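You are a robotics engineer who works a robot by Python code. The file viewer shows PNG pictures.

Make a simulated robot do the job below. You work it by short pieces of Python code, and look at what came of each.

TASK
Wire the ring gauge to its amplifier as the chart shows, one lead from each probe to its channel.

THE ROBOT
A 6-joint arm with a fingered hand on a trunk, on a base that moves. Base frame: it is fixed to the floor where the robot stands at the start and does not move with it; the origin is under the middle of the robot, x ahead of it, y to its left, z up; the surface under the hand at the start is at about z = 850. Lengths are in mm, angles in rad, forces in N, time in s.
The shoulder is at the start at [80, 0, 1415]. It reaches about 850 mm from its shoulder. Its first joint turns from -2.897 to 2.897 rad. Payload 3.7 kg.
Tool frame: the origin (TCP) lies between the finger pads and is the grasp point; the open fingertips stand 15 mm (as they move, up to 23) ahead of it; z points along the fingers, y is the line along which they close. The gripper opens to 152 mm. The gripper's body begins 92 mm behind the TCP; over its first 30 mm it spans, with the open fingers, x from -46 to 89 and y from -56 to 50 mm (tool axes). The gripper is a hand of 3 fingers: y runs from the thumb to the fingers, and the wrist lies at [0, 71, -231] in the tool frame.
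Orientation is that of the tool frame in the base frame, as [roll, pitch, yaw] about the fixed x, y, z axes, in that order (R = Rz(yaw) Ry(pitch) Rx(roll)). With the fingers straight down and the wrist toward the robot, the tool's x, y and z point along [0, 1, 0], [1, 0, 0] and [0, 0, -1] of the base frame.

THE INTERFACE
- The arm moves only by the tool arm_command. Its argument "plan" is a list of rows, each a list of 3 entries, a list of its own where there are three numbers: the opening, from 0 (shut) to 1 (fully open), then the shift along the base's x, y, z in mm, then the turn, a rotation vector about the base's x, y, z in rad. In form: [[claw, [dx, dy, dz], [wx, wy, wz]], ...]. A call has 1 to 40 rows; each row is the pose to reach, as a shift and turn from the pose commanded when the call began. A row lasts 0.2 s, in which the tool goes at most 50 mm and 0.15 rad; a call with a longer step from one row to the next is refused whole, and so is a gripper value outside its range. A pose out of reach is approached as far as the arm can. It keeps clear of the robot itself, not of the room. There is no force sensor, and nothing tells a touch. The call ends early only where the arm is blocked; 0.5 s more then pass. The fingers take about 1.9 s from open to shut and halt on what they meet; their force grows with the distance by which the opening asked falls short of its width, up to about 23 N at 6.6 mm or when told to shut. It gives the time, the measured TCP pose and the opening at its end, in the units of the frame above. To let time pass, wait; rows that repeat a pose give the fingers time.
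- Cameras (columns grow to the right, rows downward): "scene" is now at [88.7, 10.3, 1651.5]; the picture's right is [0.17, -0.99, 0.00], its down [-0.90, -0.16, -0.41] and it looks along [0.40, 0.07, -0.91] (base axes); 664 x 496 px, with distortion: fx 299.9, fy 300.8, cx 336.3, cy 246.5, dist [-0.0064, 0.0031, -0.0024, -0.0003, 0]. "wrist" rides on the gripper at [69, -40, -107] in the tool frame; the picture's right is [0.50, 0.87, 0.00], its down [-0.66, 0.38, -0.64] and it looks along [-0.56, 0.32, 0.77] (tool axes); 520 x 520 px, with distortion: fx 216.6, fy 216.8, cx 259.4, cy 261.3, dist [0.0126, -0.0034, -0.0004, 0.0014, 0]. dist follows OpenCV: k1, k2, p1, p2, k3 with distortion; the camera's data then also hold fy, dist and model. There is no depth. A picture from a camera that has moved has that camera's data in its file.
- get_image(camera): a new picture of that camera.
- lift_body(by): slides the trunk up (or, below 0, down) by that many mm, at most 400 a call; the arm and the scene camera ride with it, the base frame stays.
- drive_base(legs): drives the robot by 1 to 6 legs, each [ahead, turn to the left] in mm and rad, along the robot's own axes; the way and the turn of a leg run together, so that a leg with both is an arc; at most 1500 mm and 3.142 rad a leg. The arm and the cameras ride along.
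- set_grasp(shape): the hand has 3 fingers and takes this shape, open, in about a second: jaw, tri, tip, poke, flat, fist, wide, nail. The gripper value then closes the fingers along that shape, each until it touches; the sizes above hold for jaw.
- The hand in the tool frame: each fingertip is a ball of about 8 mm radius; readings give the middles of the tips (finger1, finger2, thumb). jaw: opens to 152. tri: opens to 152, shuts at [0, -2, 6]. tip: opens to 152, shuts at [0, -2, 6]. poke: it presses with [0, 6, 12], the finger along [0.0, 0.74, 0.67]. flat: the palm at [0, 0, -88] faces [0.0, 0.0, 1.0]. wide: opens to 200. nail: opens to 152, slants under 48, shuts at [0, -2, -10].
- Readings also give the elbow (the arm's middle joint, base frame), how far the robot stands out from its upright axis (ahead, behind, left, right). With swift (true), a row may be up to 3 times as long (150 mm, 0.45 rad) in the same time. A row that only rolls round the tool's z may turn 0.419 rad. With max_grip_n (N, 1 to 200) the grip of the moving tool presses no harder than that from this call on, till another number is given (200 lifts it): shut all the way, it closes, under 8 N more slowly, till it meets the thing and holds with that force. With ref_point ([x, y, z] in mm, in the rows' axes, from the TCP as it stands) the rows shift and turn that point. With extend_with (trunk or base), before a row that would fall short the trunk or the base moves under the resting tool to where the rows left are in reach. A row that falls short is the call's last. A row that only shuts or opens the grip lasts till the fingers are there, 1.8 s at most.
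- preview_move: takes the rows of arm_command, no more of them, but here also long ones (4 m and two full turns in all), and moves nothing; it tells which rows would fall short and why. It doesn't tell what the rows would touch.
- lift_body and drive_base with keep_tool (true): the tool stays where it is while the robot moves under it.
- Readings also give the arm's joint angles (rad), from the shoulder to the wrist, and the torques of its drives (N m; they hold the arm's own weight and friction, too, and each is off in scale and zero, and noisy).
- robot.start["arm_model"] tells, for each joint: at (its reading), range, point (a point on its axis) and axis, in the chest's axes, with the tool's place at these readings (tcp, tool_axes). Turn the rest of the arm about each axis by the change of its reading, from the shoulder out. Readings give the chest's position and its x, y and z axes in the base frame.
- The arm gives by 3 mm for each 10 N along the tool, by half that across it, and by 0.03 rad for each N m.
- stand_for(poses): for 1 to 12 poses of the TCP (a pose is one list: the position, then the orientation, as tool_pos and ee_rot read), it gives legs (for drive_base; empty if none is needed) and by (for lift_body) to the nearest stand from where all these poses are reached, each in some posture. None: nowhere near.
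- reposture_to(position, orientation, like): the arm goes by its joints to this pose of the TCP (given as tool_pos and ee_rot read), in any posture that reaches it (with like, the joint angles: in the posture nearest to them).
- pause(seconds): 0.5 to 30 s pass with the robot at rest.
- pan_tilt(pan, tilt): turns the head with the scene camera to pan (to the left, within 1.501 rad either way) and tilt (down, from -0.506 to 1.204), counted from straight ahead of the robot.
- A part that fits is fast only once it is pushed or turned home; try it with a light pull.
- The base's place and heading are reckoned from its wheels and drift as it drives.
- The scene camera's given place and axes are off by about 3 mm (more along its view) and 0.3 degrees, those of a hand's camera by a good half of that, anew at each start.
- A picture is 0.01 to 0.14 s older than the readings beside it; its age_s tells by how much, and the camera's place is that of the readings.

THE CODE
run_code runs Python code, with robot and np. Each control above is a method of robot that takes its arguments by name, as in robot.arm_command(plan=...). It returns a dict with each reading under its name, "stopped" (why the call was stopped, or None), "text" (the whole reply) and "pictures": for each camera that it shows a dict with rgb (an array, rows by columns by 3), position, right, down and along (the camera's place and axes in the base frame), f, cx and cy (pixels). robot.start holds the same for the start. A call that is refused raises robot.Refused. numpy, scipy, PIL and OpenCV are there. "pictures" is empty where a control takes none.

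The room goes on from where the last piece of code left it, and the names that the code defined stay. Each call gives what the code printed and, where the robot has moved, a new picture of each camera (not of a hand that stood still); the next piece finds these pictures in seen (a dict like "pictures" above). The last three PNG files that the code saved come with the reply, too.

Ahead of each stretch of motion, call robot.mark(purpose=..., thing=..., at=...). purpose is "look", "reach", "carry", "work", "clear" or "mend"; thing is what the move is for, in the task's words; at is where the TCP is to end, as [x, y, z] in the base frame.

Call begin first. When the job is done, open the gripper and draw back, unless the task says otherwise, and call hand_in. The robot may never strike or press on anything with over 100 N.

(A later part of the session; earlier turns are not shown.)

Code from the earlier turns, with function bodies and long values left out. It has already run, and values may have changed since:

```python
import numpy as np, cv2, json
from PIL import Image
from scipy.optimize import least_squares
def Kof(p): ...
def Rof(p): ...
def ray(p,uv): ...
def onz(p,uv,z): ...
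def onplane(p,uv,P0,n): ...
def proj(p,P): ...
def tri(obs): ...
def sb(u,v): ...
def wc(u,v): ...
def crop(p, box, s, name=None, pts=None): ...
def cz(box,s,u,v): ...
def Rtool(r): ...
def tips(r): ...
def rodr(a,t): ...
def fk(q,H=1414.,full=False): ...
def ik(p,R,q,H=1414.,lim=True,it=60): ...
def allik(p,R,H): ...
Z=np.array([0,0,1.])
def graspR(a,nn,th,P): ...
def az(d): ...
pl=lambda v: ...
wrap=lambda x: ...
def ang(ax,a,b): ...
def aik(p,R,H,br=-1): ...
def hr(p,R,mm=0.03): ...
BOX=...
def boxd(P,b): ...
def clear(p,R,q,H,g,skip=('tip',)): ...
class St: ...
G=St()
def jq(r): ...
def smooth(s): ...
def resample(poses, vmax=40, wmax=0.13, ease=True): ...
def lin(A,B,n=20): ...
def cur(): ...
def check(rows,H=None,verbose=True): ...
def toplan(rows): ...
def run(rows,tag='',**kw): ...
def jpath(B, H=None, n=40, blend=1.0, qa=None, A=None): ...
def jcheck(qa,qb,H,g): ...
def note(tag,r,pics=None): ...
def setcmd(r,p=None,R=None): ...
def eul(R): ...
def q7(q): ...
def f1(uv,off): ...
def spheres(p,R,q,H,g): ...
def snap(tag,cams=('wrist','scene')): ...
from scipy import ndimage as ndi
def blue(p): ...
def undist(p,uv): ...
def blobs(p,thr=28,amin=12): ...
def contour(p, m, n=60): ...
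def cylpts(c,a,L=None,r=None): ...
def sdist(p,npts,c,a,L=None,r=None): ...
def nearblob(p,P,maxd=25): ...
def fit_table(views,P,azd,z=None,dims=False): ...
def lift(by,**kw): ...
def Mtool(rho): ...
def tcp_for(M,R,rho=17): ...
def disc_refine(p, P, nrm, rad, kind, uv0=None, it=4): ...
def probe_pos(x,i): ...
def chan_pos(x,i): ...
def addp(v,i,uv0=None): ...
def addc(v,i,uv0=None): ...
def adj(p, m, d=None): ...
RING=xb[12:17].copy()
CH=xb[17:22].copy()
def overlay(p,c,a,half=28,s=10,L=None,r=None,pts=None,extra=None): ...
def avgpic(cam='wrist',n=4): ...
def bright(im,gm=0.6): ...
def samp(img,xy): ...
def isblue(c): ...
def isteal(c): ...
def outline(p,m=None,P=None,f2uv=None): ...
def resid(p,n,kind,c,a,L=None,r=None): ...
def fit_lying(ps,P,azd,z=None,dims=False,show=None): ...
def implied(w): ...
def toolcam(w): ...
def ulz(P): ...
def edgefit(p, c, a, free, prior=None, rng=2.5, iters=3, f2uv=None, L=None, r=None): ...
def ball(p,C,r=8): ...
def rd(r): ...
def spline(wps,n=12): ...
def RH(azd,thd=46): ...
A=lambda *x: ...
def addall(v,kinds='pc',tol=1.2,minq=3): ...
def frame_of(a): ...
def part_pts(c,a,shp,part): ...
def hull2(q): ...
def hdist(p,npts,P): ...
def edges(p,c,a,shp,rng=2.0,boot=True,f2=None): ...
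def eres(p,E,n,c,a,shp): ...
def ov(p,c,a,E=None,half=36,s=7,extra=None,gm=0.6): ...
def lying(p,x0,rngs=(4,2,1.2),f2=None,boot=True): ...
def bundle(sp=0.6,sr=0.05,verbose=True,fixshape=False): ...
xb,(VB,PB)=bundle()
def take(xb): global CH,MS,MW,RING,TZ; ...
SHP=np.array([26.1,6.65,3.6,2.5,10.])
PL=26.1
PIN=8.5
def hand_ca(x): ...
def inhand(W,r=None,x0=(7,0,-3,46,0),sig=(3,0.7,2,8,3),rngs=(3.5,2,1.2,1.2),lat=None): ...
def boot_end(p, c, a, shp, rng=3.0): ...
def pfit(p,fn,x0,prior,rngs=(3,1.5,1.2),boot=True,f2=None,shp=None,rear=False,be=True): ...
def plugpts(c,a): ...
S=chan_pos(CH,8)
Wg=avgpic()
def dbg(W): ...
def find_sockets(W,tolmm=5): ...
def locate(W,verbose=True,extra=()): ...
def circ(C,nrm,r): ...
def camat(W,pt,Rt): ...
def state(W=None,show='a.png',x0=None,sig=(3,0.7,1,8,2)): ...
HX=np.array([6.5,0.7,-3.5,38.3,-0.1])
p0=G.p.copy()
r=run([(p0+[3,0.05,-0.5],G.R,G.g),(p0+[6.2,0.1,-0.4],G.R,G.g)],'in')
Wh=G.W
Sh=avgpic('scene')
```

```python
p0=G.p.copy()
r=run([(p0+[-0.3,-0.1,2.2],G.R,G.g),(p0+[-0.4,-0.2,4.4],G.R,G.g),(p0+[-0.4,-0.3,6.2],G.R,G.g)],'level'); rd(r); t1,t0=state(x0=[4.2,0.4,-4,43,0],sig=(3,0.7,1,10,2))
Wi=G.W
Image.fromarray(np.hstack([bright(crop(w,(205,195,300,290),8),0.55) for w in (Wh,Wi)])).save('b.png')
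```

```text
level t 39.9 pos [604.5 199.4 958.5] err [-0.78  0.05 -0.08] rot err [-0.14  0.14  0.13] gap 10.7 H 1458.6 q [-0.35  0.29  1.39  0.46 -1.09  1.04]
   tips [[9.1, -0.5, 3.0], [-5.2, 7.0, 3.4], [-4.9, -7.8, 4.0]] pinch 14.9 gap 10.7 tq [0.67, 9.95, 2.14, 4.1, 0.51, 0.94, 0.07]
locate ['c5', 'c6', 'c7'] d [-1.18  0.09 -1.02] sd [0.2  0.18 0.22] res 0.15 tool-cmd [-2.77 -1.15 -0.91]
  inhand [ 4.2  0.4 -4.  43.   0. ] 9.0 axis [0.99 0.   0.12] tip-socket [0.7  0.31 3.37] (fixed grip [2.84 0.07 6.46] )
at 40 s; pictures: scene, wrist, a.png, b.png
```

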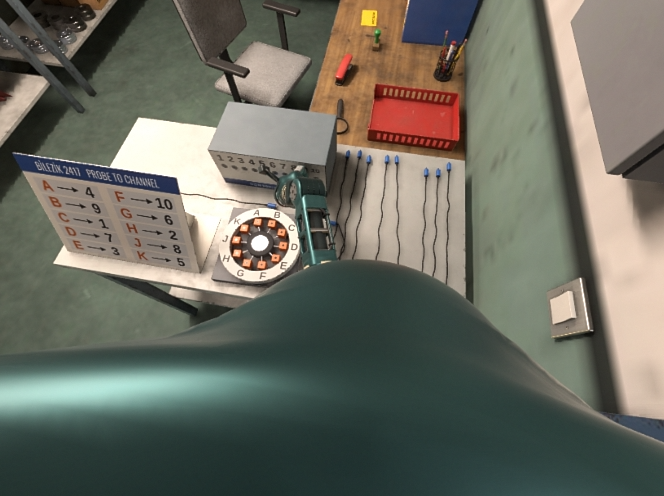

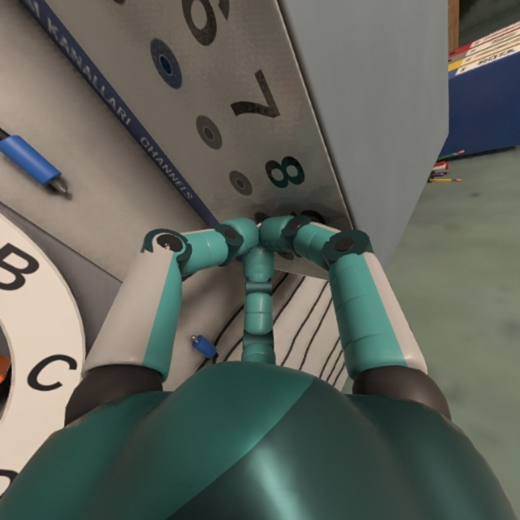

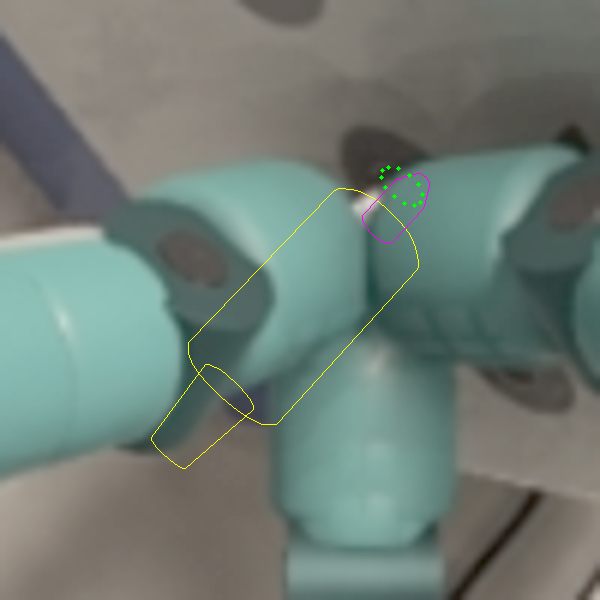

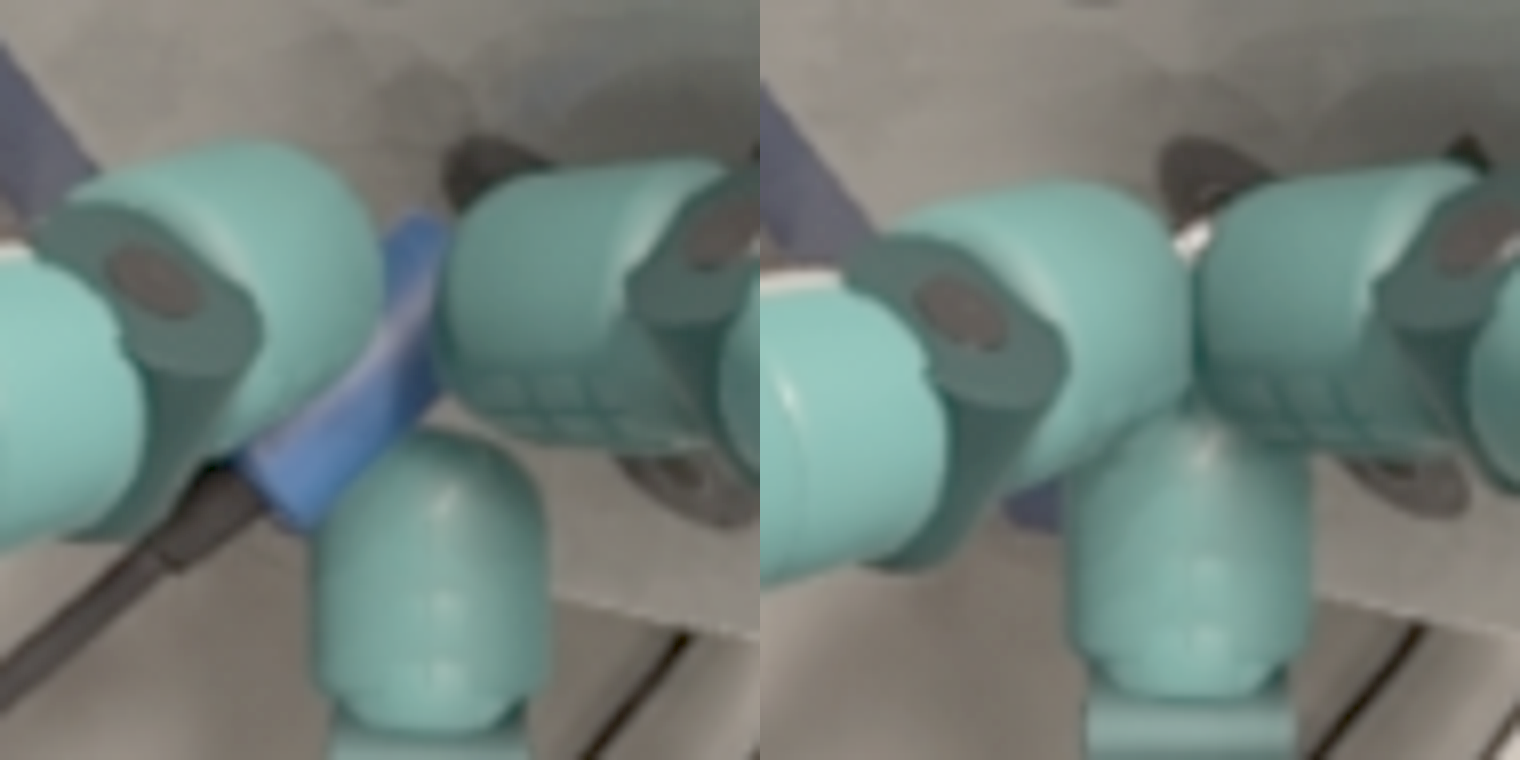

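```python
Wj=avgpic(); Sj=avgpic('scene')
Image.fromarray(bright(crop(Wj,(100,170,340,400),5),0.7)).save('a.png'); crop(Sj,(250,150,370,270),8,'b.png')
```

```text
at 40 s; pictures: a.png, b.png
```

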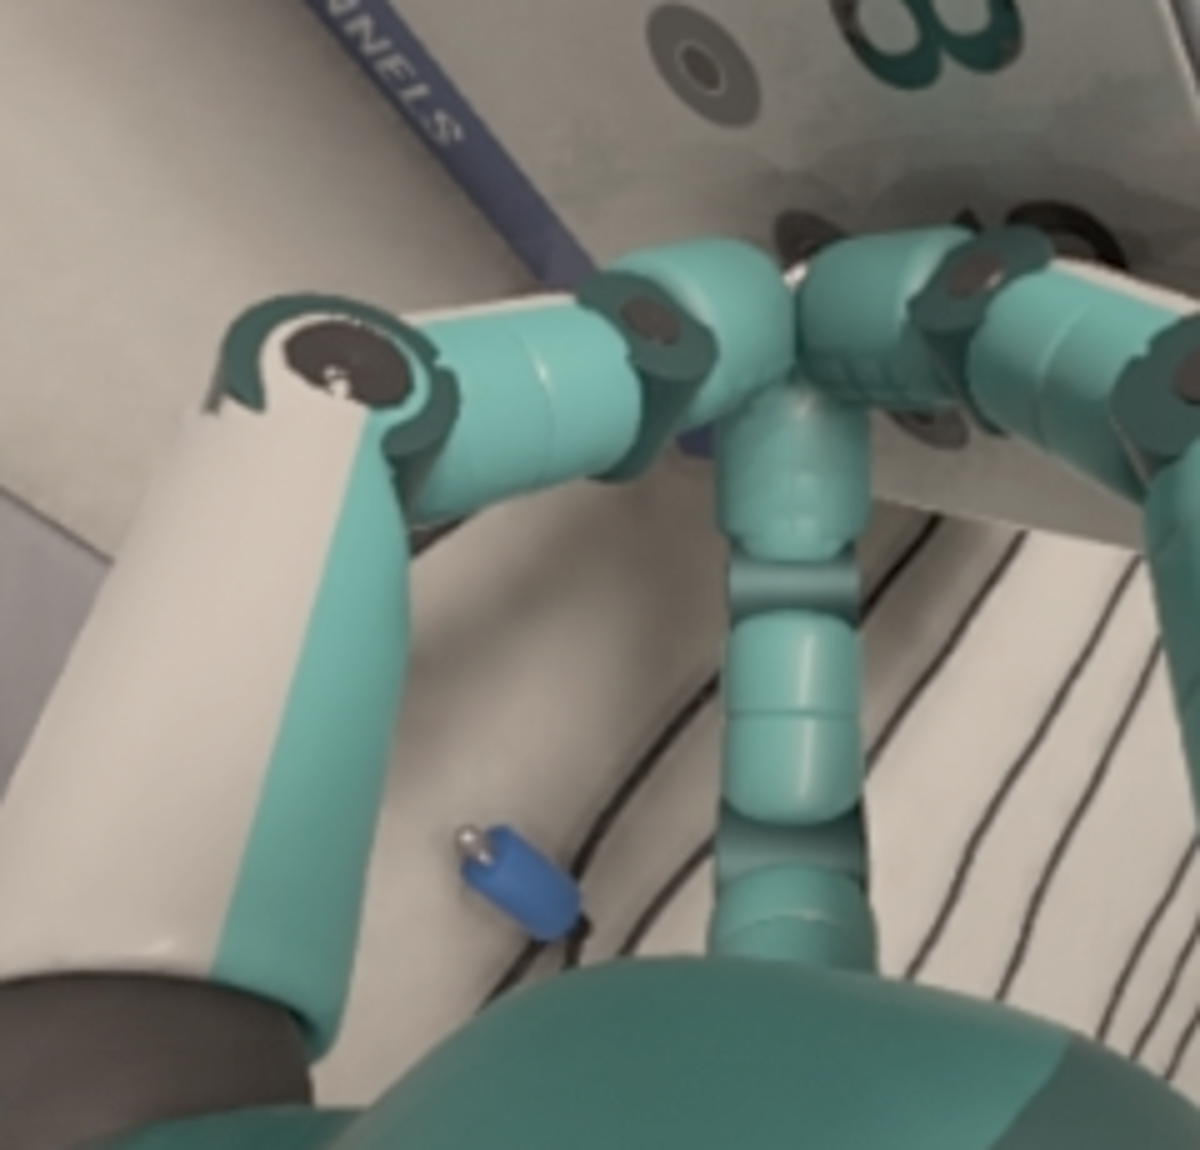

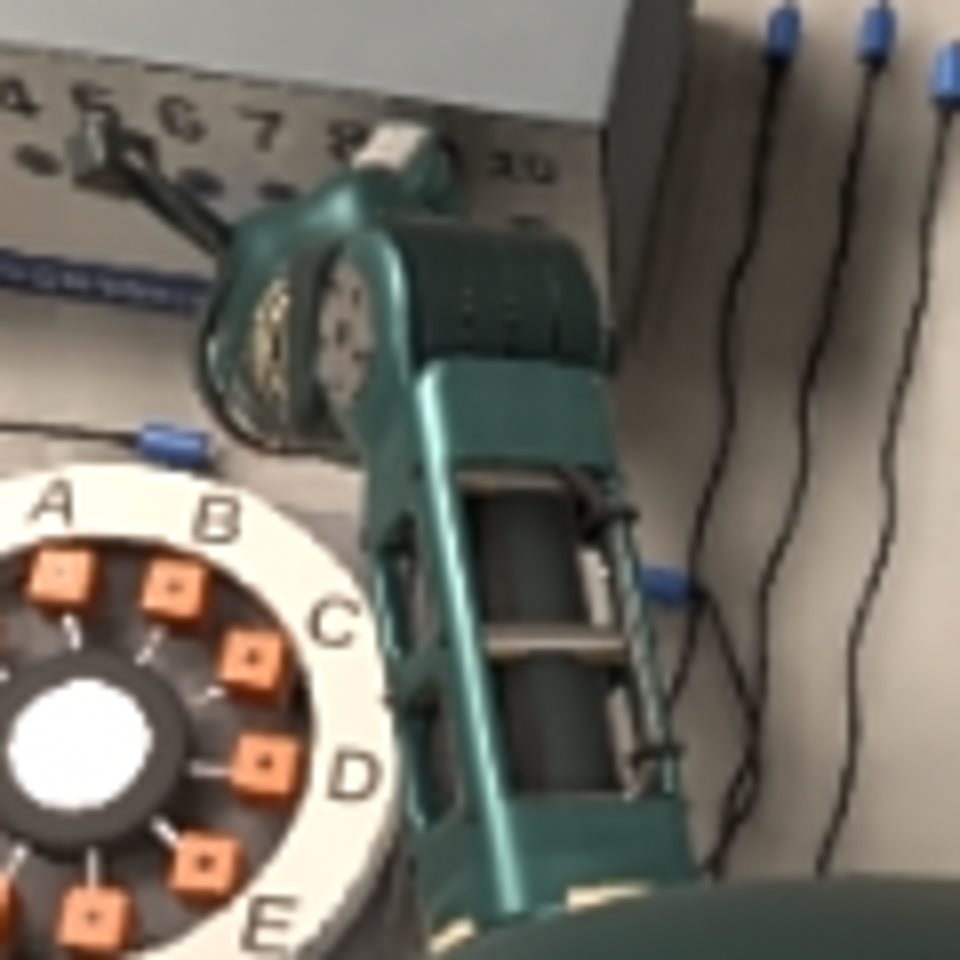

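```python
robot.mark(purpose='mend',thing='plug that slipped at channel 9',at=(G.p+[-18,0,14]).tolist())
p0=G.p.copy()
r=run([(p0+[-4,0,5],G.R,G.g),(p0+[-12,0,11],G.R,0.12),(p0+[-18,0,14],G.R,0.25),(p0+[-18,0,14],G.R,0.25)],'off'); rd(r)
Wk=avgpic(); Image.fromarray(bright(crop(Wk,(100,130,340,360),5),0.7)).save('a.png')
```

```text
off t 41.4 pos [586.9 199.  972.5] err [-0.38 -0.35 -0.08] rot err [-0.27  0.09  0.13] gap 39.3 H 1458.6 q [-0.37  0.24  1.51  0.43 -1.15  1.09]
   tips [[27.9, 0.2, 5.6], [-13.8, 23.3, 5.8], [-13.7, -23.5, 6.3]] pinch 46.8 gap 39.3 tq [1.13, 9.26, 1.9, 4.88, 0.47, 0.88, 0.11]
at 41 s; pictures: scene, wrist, a.png
```

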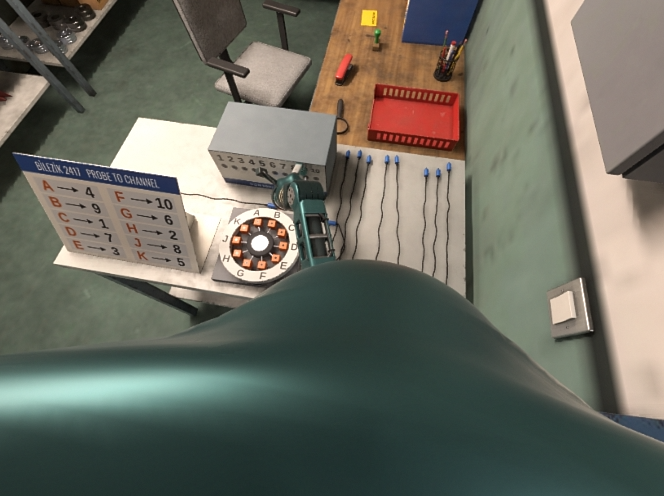

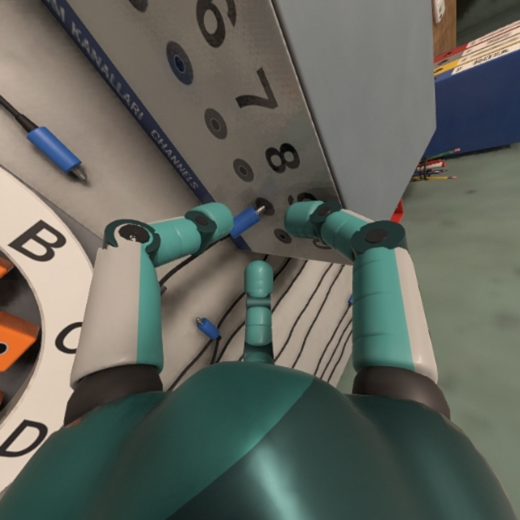

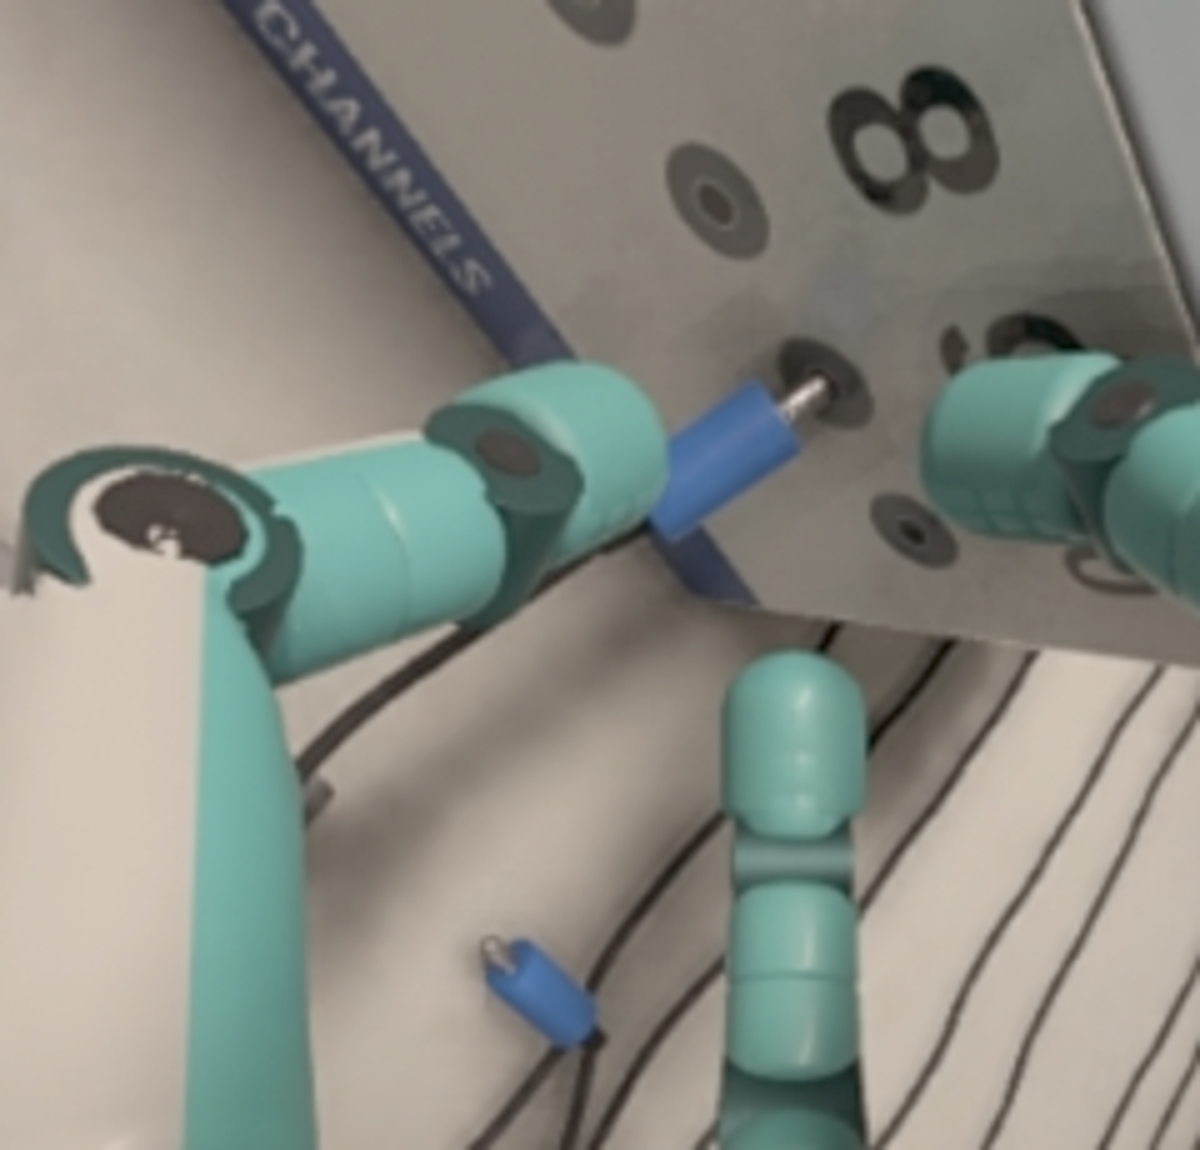

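```python
pt,Rt=locate(Wk); cam=camat(Wk,pt,Rt)
def dirpy(pit,yaw): return np.cos(np.radians(pit))*az(yaw)+np.sin(np.radians(pit))*Z
def free_ca(x):
    a=dirpy(x[3],x[4]); return G.S+x[:3]-a*(PL/2+PIN),a
ims=[]
for x0 in ([0.5,0,-1,25,0],[0.5,0,-1,32,-5],[0.5,0,-1,20,5]):
    x,e,E=pfit(cam,free_ca,x0,lambda x:(x-np.array([0.8,0,-0.7,25,0]))/[2,0.7,0.7,20,15],rngs=(4,2,1.2,1.2),rear=True,boot=False)
    print(x,e,np.sqrt(np.diag(G.cov))); ims.append(ov(cam,*free_ca(x),E,half=30,s=9,extra=circ(G.S,az(0),3)[::4]))
Image.fromarray(np.hstack([ims[0],bright(crop(Wk,(225,185,285,245),9))])).save('a.png')
```

```text
locate ['c5', 'c6', 'c7'] d [-1.12 -1.23 -1.55] sd [0.24 0.21 0.26] res 0.13 tool-cmd [-2.   -1.91 -1.64]
[ 0.04  0.34 -0.62 27.46 -1.31] 0.20737010460573396 [0.33 0.3  0.57 1.75 1.  ]
[ 0.03  0.34 -0.59 27.64 -1.28] 0.1903462468251069 [0.33 0.3  0.58 1.71 0.99]
[ 0.04  0.34 -0.62 27.47 -1.31] 0.20110091577064954 [0.33 0.3  0.57 1.75 1.  ]
at 41 s; pictures: a.png
```

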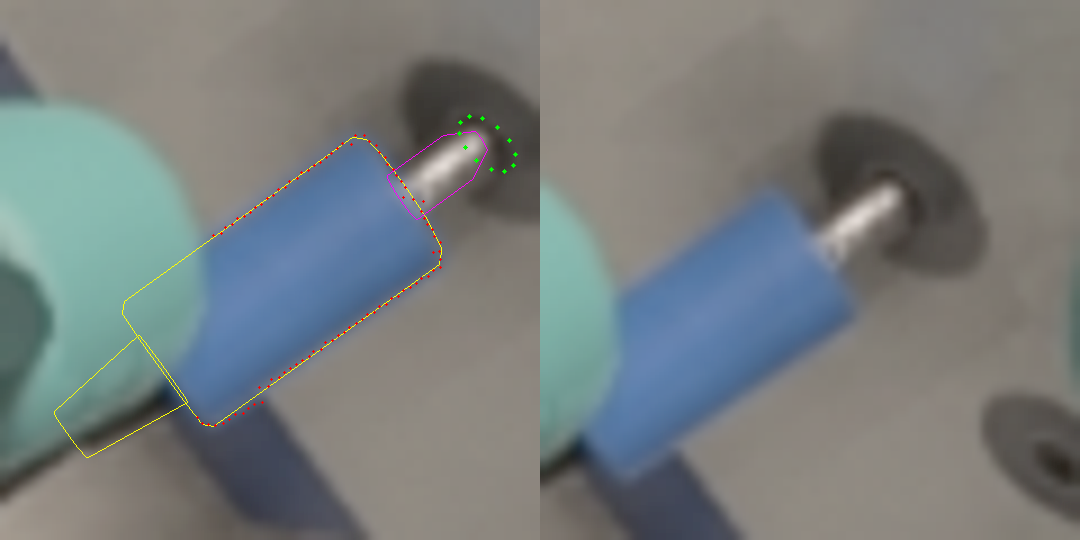

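```python
cP,aP=free_ca(x); nP=Z-aP*(Z@aP); nP/=np.linalg.norm(nP)
Rg=graspR(aP,nP,np.radians(50),'P3')
Mg=cP-aP*8-nP*1.2
off=pt-G.p
pg=tcp_for(Mg,Rg,16.5)-off; print(pg,off)
wps=[cur(),(pg-aP*6+nP*16,graspR(dirpy(18,-1),np.cross(dirpy(18,-1),az(89)),np.radians(50),'P3'),0.22),(pg,Rg,0.19)]
rows=resample(spline(wps),vmax=15,wmax=0.1); mm,dq,_=check(rows); pv=robot.preview_move(plan=toplan(rows))['text']; print(pv)
robot.mark(purpose='mend',thing='plug that slipped at channel 9',at=pg.tolist())
if pv.startswith('every') and mm>0.02:
    r=run(rows,'regrasp'); rd(r); Wl=avgpic(); pt,Rt=locate(Wl)
    print('expected in hand',ulz(Rt.T@(cP-pt)),ulz(Rt.T@aP))
    x,e,c,a,im=inhand(Wl,x0=(8,0,1,50,0),sig=(3,1.5,3,5,3),lat=0); print(x,e); Image.fromarray(ov(toolcam(Wl),c,a,half=50,s=8)).save('a.png')
```

```text
[599.37 200.47 939.24] [-2.   -1.91 -1.64]
rows 7 margin 0.64 max dq 0.16 q end [-0.45  0.17  1.13  0.68 -0.3   0.54] {'amp': (11, 'knuck', 0), 'gauge': (19, 'palm', 6)}
every row is in reach
fingertips at the last pose, as now bent (base frame): [[610.0, 199.0, 965.0], [601.0, 175.0, 924.0], [602.0, 223.0, 925.0]]
regrasp t 43.3 pos [599.1 198.1 940.1] err [-0.27 -2.37  0.86] rot err [-0.17 -0.23  0.1 ] gap 29.9 H 1458.6 q [-0.44  0.16  1.15  0.68 -0.31  0.54]
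   tips [[21.6, -1.0, 6.5], [-10.9, 18.2, 5.8], [-11.6, -18.6, 6.1]] pinch 36.8 gap 29.9 tq [0.39, 8.18, 2.25, 4.88, 0.06, 1.05, 0.1]
locate ['c5', 'c6', 'c7'] d [-1.11 -0.38 -1.4 ] sd [0.24 0.18 0.19] res 0.23 tool-cmd [-2.03 -1.73 -0.98]
expected in hand [-2.83  0.19 11.83] [0.64 0.   0.77]
[ 6.04 -1.3   1.8  40.94 -3.81] 0.21341457045687562
at 43 s; pictures: scene, wrist, a.png
```

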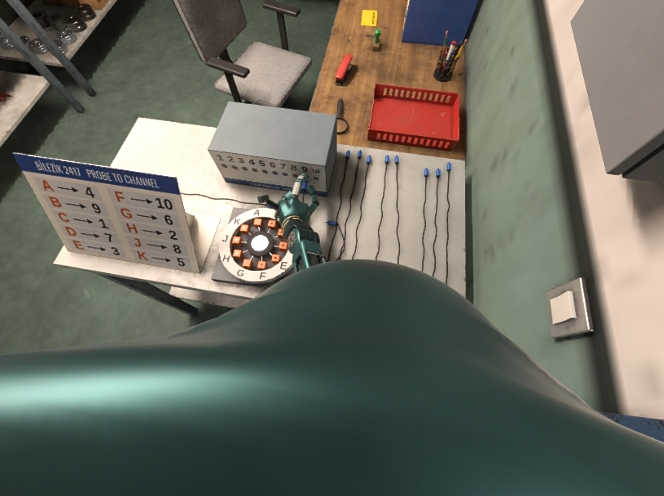

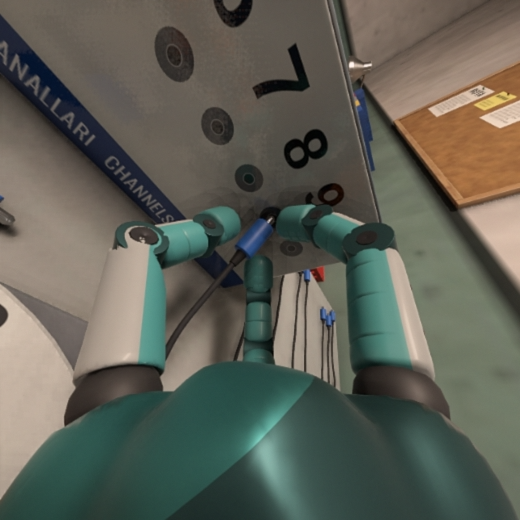

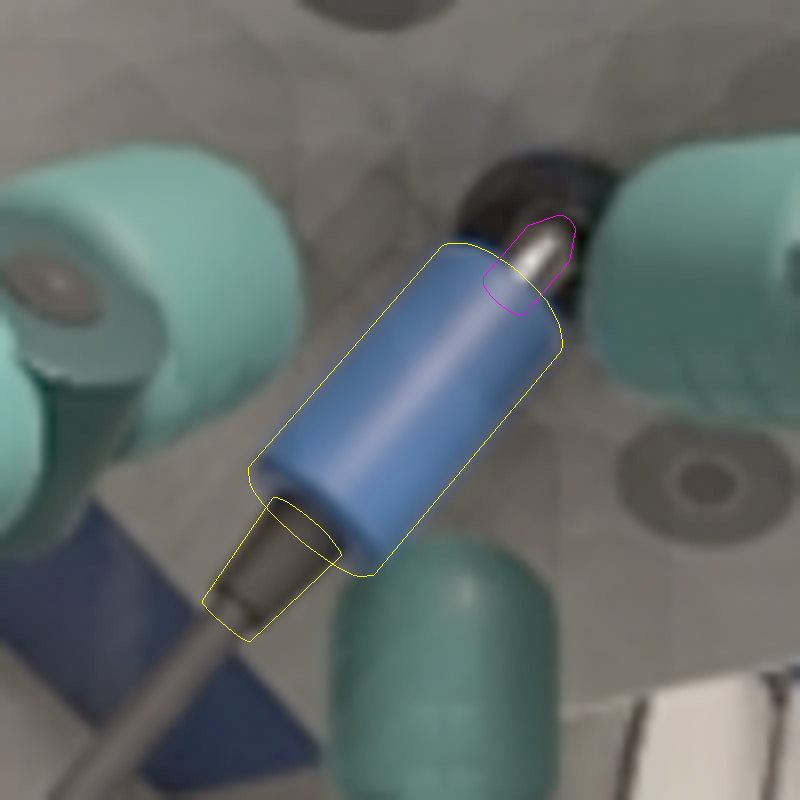

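```python
def mfit(cams,fn,x0,prior,rngs=(3,1.5,1.2),boots=None,shape=False):
    x=np.array(x0,float); n0=len(x); shp=SHP.copy()
    if shape: x=np.r_[x,SHP]
    for rng in rngs:
        shp=x[n0:] if shape else SHP; c,a=fn(x[:n0]); D=[]
        for i,p in enumerate(cams):
            bt=True if boots is None else boots[i]
            E=edges(p,c,a,shp,rng,bt); ax=proj(p,c+a)-proj(p,c); ax/=np.linalg.norm(ax)
            E=E[(E[:,2]==1)|((E[:,:2]-proj(p,c-a*(shp[0]/2-2)))@ax>0)]
            D.append((p,E,undist(p,E[:,:2]),boot_end(p,c,a,shp) if bt else None,ax))
        def f(x):
            shp=x[n0:] if shape else SHP; c,a=fn(x[:n0]); o=[prior(x[:n0])]
            for p,E,n,b,ax in D:
                o.append(eres(p,E,n,c,a,shp)/0.2*0.5)
                if b is not None: o.append([((proj(p,c-a*(shp[0]/2+shp[4]))-b[0])@ax)/0.3])
            if shape: o.append((x[n0:]-SHP)/[0.3,0.2,0.3,0.3,1])
            return np.concatenate(o)
        s=least_squares(f,x,loss='soft_l1'); x=s.x
    return x,np.sqrt(np.diag(np.linalg.pinv(s.jac.T@s.jac))),D
ptk,Rtk=locate(Wk,False); camk=camat(Wk,ptk,Rtk); caml=camat(Wl,pt,Rt)
x,sd,D=mfit([camk,caml],free_ca,[0,0.3,-0.6,27.5,-1.3],lambda x:x/[5,5,5,100,100],boots=[False,True],shape=True); print(x,sd,[d[3] for d in D])
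c,a=free_ca(x[:5]); print(ulz(Rt.T@(c-pt)),ulz(Rt.T@a))
Image.fromarray(np.hstack([ov(d[0],c,a,d[1],half=36,s=10) for d in D])).save('a.png')
```

```text
[-0.38  0.95  0.82 33.78  1.57 26.12  6.85  3.71  2.64 10.15] [0.21 0.21 0.32 1.33 1.04 0.3  0.03 0.15 0.15 0.98] [None, None]
[-3.24  0.49 12.74] [ 0.72 -0.04  0.69]
at 43 s; pictures: a.png
```

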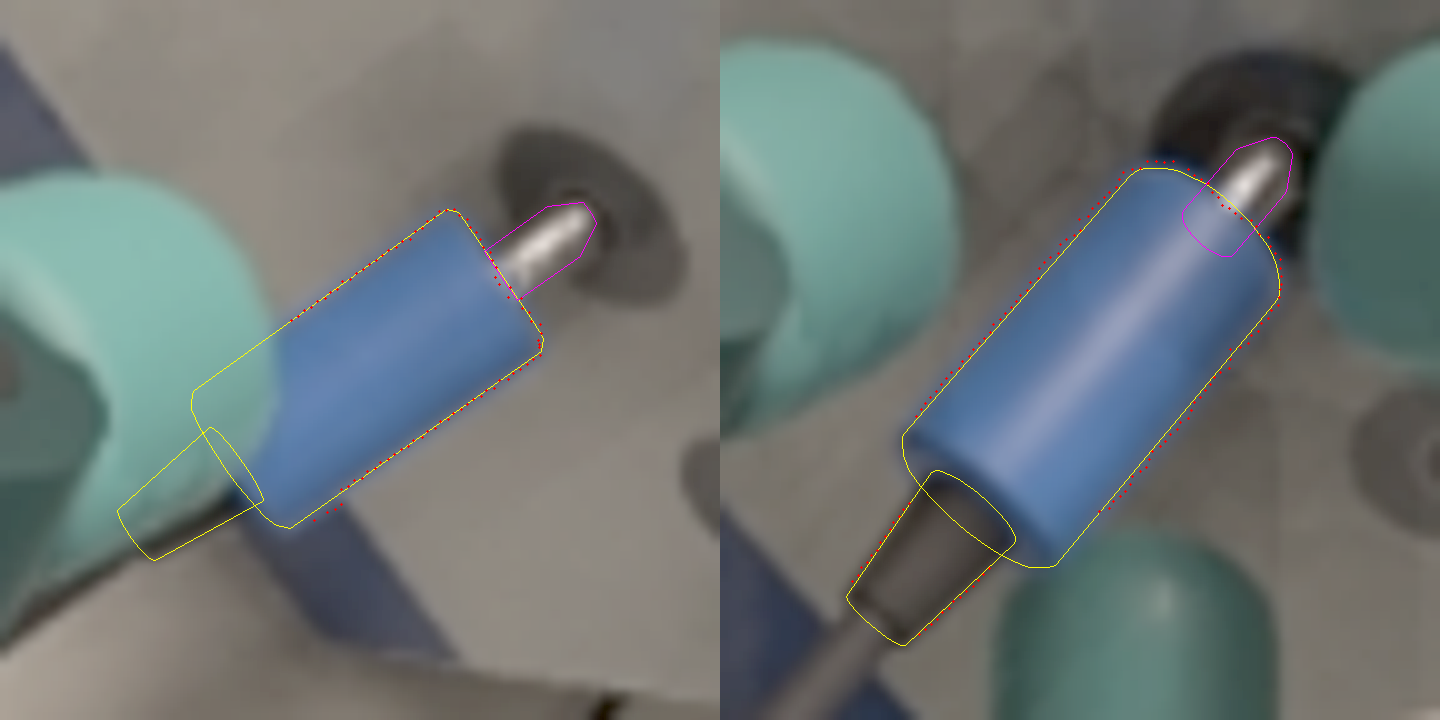

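```python
SHP=np.array([26.1,6.85,3.65,2.6,10.]); PR=6.85
p1=G.p-nP*2.2
r=run([(p1,G.R,G.g),(p1,G.R,0.0)]+[(p1,G.R,0.0)]*4,'grip',max_grip_n=10); rd(r)
Wm=avgpic(); pt,Rt=locate(Wm)
ims=[]
for t0 in (45,58,70):
    x,e,c,a,im=inhand(Wm,x0=(8,0,2,t0,0),sig=(3,0.7,3,12,3)); print(x,round(e,2),'axis',Rt@a,'tip',pt+Rt@plugpts(c,a)-G.S,G.be); ims.append(im)
Image.fromarray(np.hstack(ims)).save('a.png'); Image.fromarray(bright(crop(Wm,(205,195,305,295),9),0.6)).save('b.png')
```

```text
grip t 45.6 pos [599.8 199.  938.6] err [-0.59 -1.44  1.31] rot err [-0.13  0.02  0.03] gap 13.7 H 1458.6 q [-0.44  0.17  1.13  0.71 -0.31  0.5 ]
   tips [[11.4, 0.2, 5.0], [-7.2, 12.1, 5.1], [-7.7, -12.9, 5.7]] pinch 25.0 gap 13.7 tq [0.79, 9.0, 1.98, 4.77, 0.29, 1.17, 0.09]
locate ['c5', 'c6', 'c7'] d [-1.12 -0.63 -1.87] sd [0.24 0.18 0.19] res 0.21 tool-cmd [-2.32 -2.29 -1.77]
[ 7.43 -0.45 -2.85 37.32 -1.48] 0.14 axis [0.77 0.01 0.64] tip [-1.12  1.3  -0.54] (array([227.45, 262.66]), np.float64(-0.9971784942637167), 1)
[ 7.43 -0.55 -2.65 37.97 -1.16] 0.14 axis [0.77 0.01 0.63] tip [-1.06  1.24 -0.66] (array([227.85, 262.45]), np.float64(-1.791755326281149), 2)
[10.88 -0.78 -1.8  55.67  7.1 ] 0.27 axis [ 0.92 -0.14  0.37] tip [ 5.34 -3.27 -6.75] (array([234.5 , 257.97]), np.float64(-0.3995002176598742), 1)
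at 46 s; pictures: scene, wrist, a.png, b.png
```

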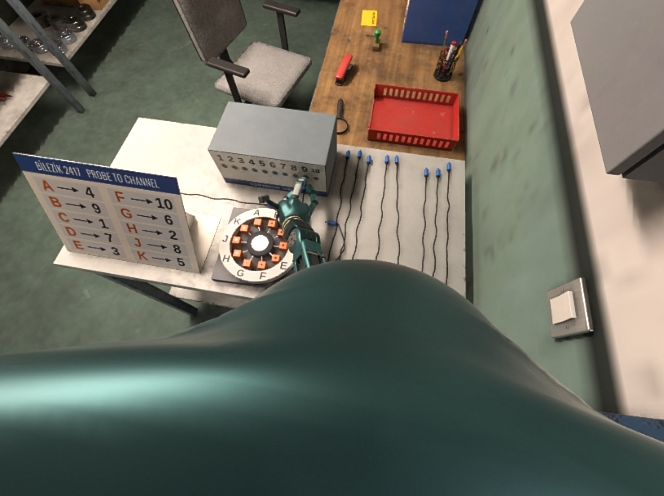

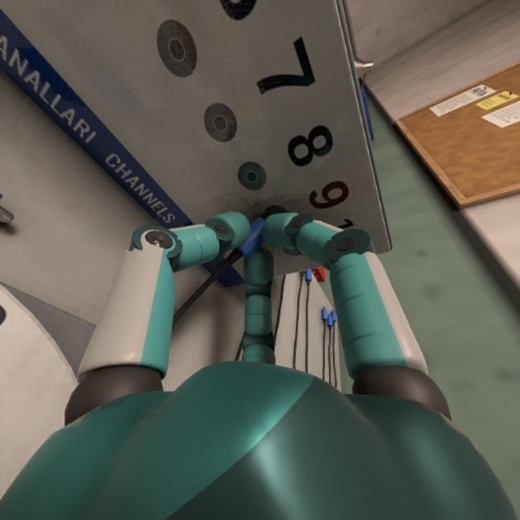

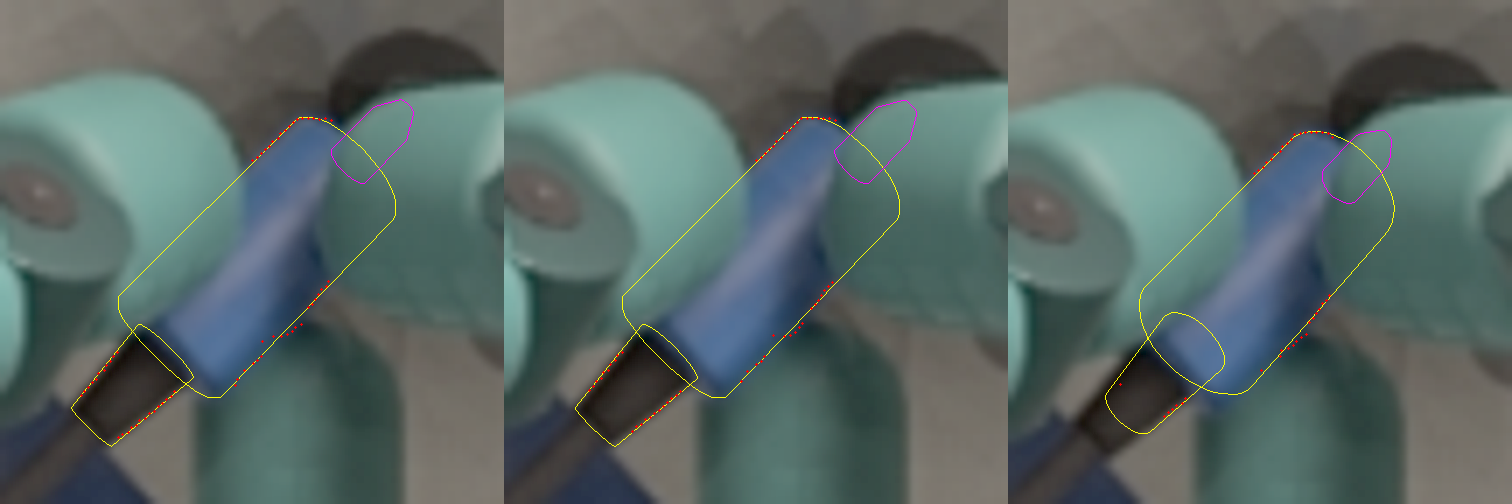

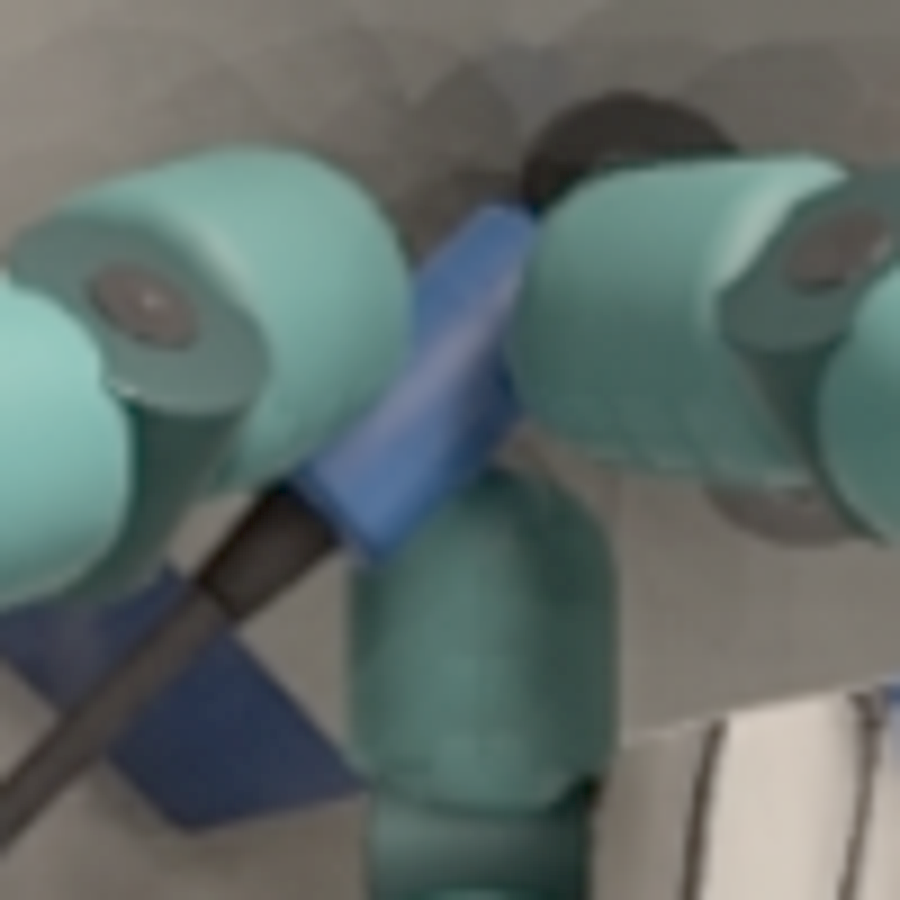

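```python
p0=G.p.copy()
r=run([(p0+[-3,0,-1.5],G.R,0.0),(p0+[-8,0,-2],G.R,0.0),(p0+[-8,0,-2],G.R,0.0)],'back'); rd(r)
Wn=avgpic(); pt,Rt=locate(Wn)
ims=[]
for t0 in (40,55):
    x,e,c,a,im=inhand(Wn,x0=(7.5,0,-2.5,t0,0),sig=(3,0.7,3,12,3)); print(x,round(e,2),'axis',Rt@a,'tip',pt+Rt@plugpts(c,a)-G.S,G.be); ims.append(im)
Image.fromarray(np.hstack(ims)).save('a.png'); Image.fromarray(np.hstack([bright(crop(w,(205,195,300,290),8),0.55) for w in (Wm,Wn)])).save('b.png')
```

```text
back t 46.7 pos [591.5 198.4 934.9] err [-0.89 -2.04 -0.39] rot err [-0.13  0.02  0.15] gap 13.8 H 1458.6 q [-0.45  0.14  1.15  0.68 -0.3   0.53]
   tips [[11.4, 0.2, 5.0], [-7.2, 12.1, 5.1], [-8.1, -13.0, 5.1]] pinch 25.1 gap 13.8 tq [1.16, 8.74, 2.02, 4.45, 0.34, 1.11, 0.0]
locate ['c6', 'c7'] d [-0.3   1.02 -0.62] sd [0.51 0.21 0.28] res 0.36 tool-cmd [-1.78 -1.38 -2.12]
[ 7.83 -0.38 -2.86 41.97  0.82] 0.16 axis [ 0.81 -0.03  0.58] tip [-7.02  0.97 -4.63] None
[ 7.91 -0.36 -2.93 42.71  1.12] 0.17 axis [ 0.82 -0.03  0.57] tip [-6.74  0.78 -4.98] None
at 47 s; pictures: scene, wrist, a.png, b.png
```

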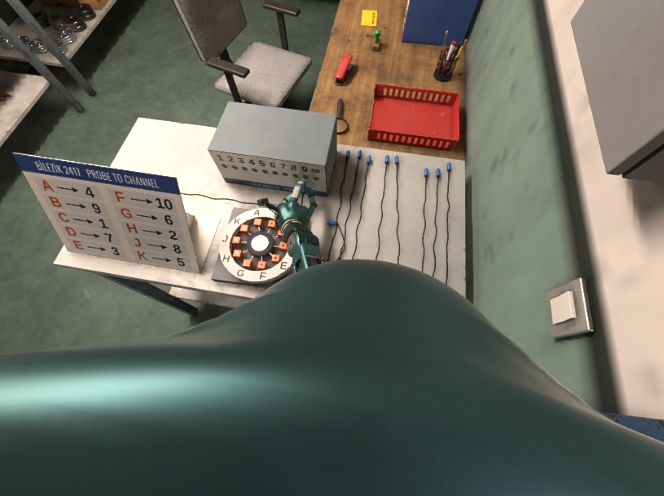

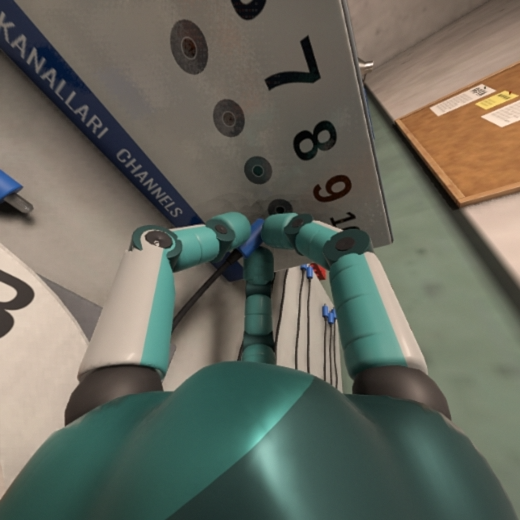

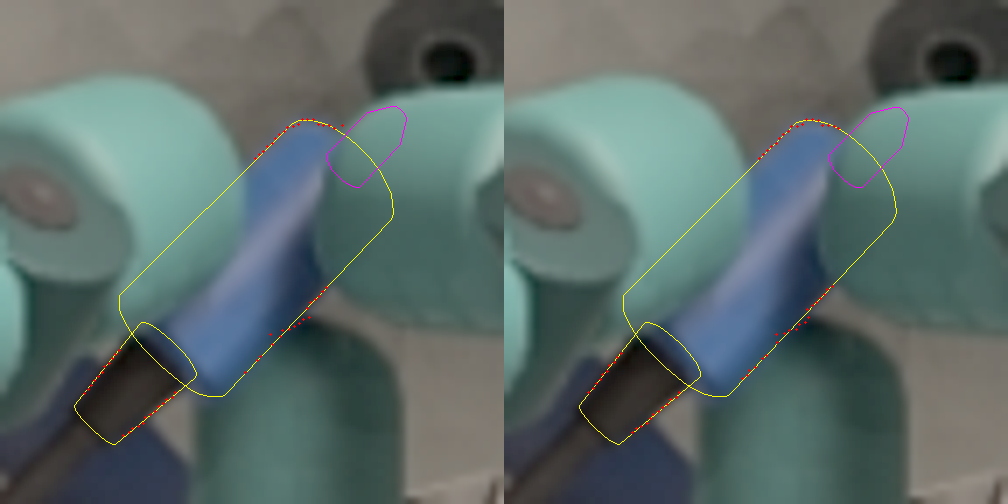

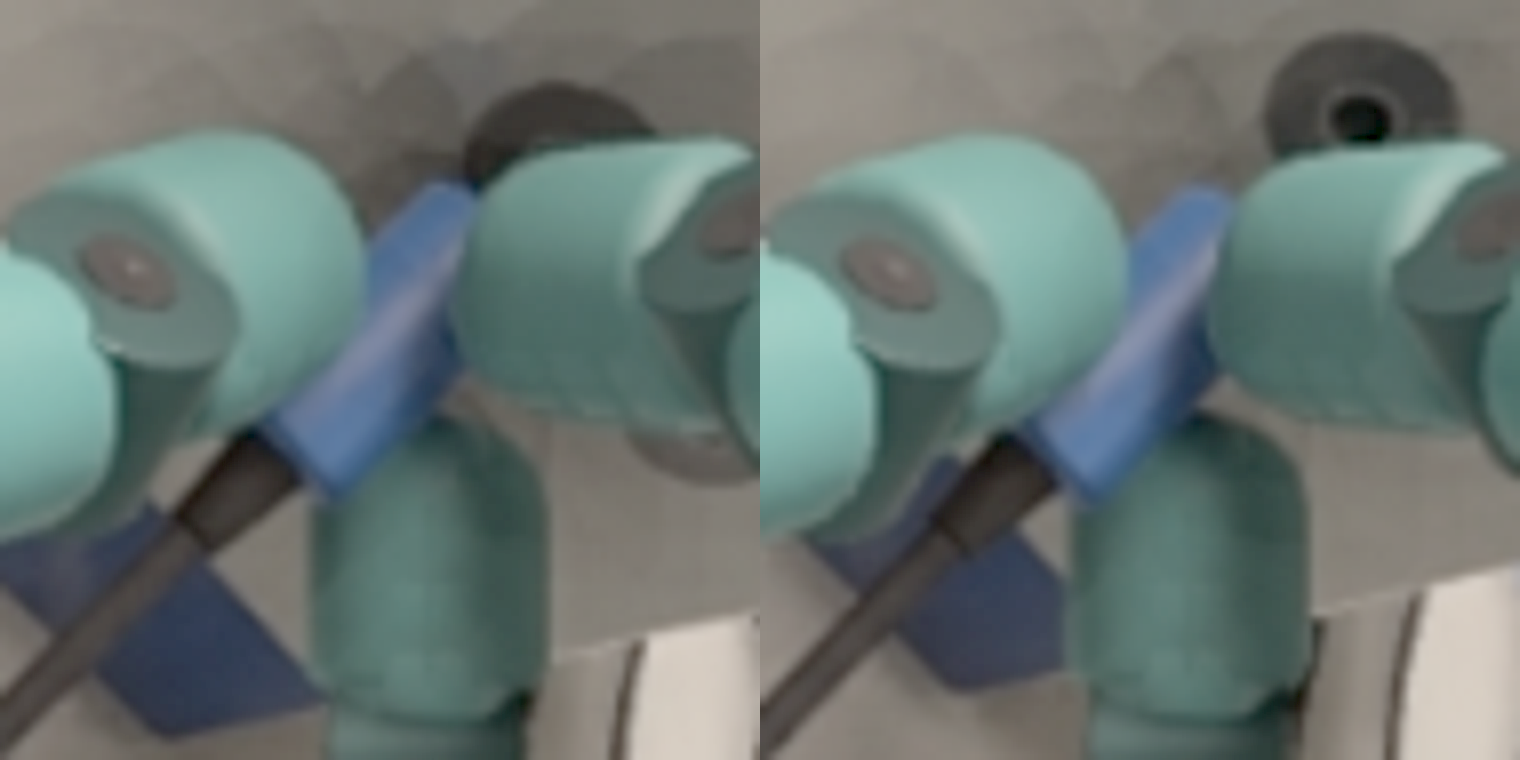

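```python
def fit_circle(views,z0,r0,sign,rng=2.5):
    x=np.array([z0,r0],float); ph=np.radians(np.arange(0,360,4))
    for it in range(3):
        D=[]
        for v in views:
            p=VB[v]; img=p['rgb'].astype(float).mean(2)
            for t in ph:
                d=np.array([np.cos(t),np.sin(t),0]); s=np.arange(-rng,rng+.01,.1) if it else np.arange(-6,6.01,.1)
                P=np.array([RING[0],RING[1],x[0]])+np.outer(x[1]+s,d)
                if ((P-p['position'])@p['along']).min()<20: continue
                uv=proj(p,P)
                if uv.min()<1 or uv.max()>img.shape[0]-2: continue
                col=samp(p['rgb'].astype(float),uv)
                if (isteal(col)>0.1).any(): continue
                I=ndi.map_coordinates(img,[uv[:,1],uv[:,0]],order=1); g=sign*ndi.gaussian_filter1d(I,4,order=1); j=g.argmax()
                if g[j]>1.5 and 3<j<len(s)-4: D.append((p,uv[j]))
        f=lambda x: np.array([np.linalg.norm(onz(p,uv,x[0])[:2]-RING[:2])-x[1] for p,uv in D])
        s_=least_squares(f,x,loss='cauchy',f_scale=0.4); x=s_.x
    return x,len(D),np.median(np.abs(s_.fun))
print('cap',fit_circle(['W0','W1'],890,23,-1))
print('white inner',fit_circle(['W0','W1','W5'],890,87,1))
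print('white outer',fit_circle(['W0','W1','W5'],890,117,-1))
for z in (880,885,890,895):
    print(z,[np.round(np.linalg.norm(onz(VB['W0'],cz((70,0),5,*v),z)[:2]-RING[:2]),1) for v in [(316,470),(705,600),(450,296),(560,748)]])
print(tri([(VB['W0'],wc(782,106)),(VB['S3'],cz((170,100),4,201,340))]), tri([(VB['W0'],wc(559,548)),(VB['W2'],cz((0,100),3.5,210,680))]))
print('amp top corner',tri([(VB['W5'],(404,219)),(VB['S4'],cz((190,110),4,542,222))]))
```

```text
cap (array([890.92,  25.07]), 180, np.float64(0.19463639384917997))
white inner (array([891.44,  86.81]), 152, np.float64(0.10572890643222621))
white outer (array([891.23, 117.81]), 122, np.float64(0.19564477164514216))
880 [np.float64(43.2), np.float64(40.5), np.float64(40.2), np.float64(41.3)]
885 [np.float64(41.1), np.float64(41.2), np.float64(39.8), np.float64(40.2)]
890 [np.float64(39.0), np.float64(42.0), np.float64(39.5), np.float64(39.1)]
895 [np.float64(36.9), np.float64(42.8), np.float64(39.3), np.float64(38.0)]
(array([527.6 , 418.98, 869.9 ]), array([ 0.04,  0.15, -0.51,  0.27])) (array([538.8 , 177.75, 864.14]), array([-0.38, -0.04, -0.19, -0.1 ]))
amp top corner (array([ 630.58,  134.67, 1005.52]), array([ 0.03, -0.04,  0.07,  0.19]))
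at 47 s; pictures: none, as the robot has not moved
```

```python
BOX['amp']=((627,134,840),(850,486,1006))
HX=np.array([7.7,-0.4,-2.8,40,0.]); c,a=hand_ca(HX); tipT=plugpts(c,a)
R43=graspR(az(0.1),Z,np.radians(43),'P3'); off=A(-2.2,-1.5,-1.2)
tgt=G.S-[3.5,0,0]-R43@tipT-off
robot.mark(purpose='carry',thing='lead for probe B, first plug into channel 9',at=tgt.tolist())
t0=G.p+G.R@tipT; t1=tgt+R43@tipT
dense=[(p-R@tipT-np.array([3,0,0])*np.sin(np.pi*i/20),R,g) for i,(p,R,g) in enumerate(lin((t0,G.R,0.),(t1,R43,0.)))]
rows=resample(dense,wmax=0.11); check(rows)
r=run(rows,'align'); rd(r); t1,t0=state()
```

```text
rows 7 margin 0.73 max dq 0.19 q end [-0.34  0.34  1.36  0.48 -1.21  1.1 ] {'amp': (7, 'knuck', 6), 'gauge': (23, 'palm', 0)}
align t 48.6 pos [596.9 196.8 956.4] err [-1.48 -1.78  0.67] rot err [ 0.14 -0.05 -0.  ] gap 13.8 H 1458.6 q [-0.34  0.33  1.38  0.48 -1.22  1.1 ]
   tips [[11.5, -1.1, 3.8], [-7.2, 12.1, 5.1], [-8.1, -13.0, 5.1]] pinch 25.1 gap 13.8 tq [0.37, 10.14, 1.19, 4.52, 0.58, 0.86, 0.15]
locate ['c5', 'c6', 'c7'] d [ 0.47 -0.29 -1.3 ] sd [0.2  0.18 0.22] res 0.17 tool-cmd [-2.48 -1.64 -0.62]
  inhand [ 7.84 -0.16 -3.53 44.03  2.65] 0.27 axis [ 1.   -0.05 -0.02] tip-socket [-3.87 -1.79 -2.25] (fixed grip [-3.8  -0.19  0.54] )
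at 49 s; pictures: scene, wrist, a.png
```

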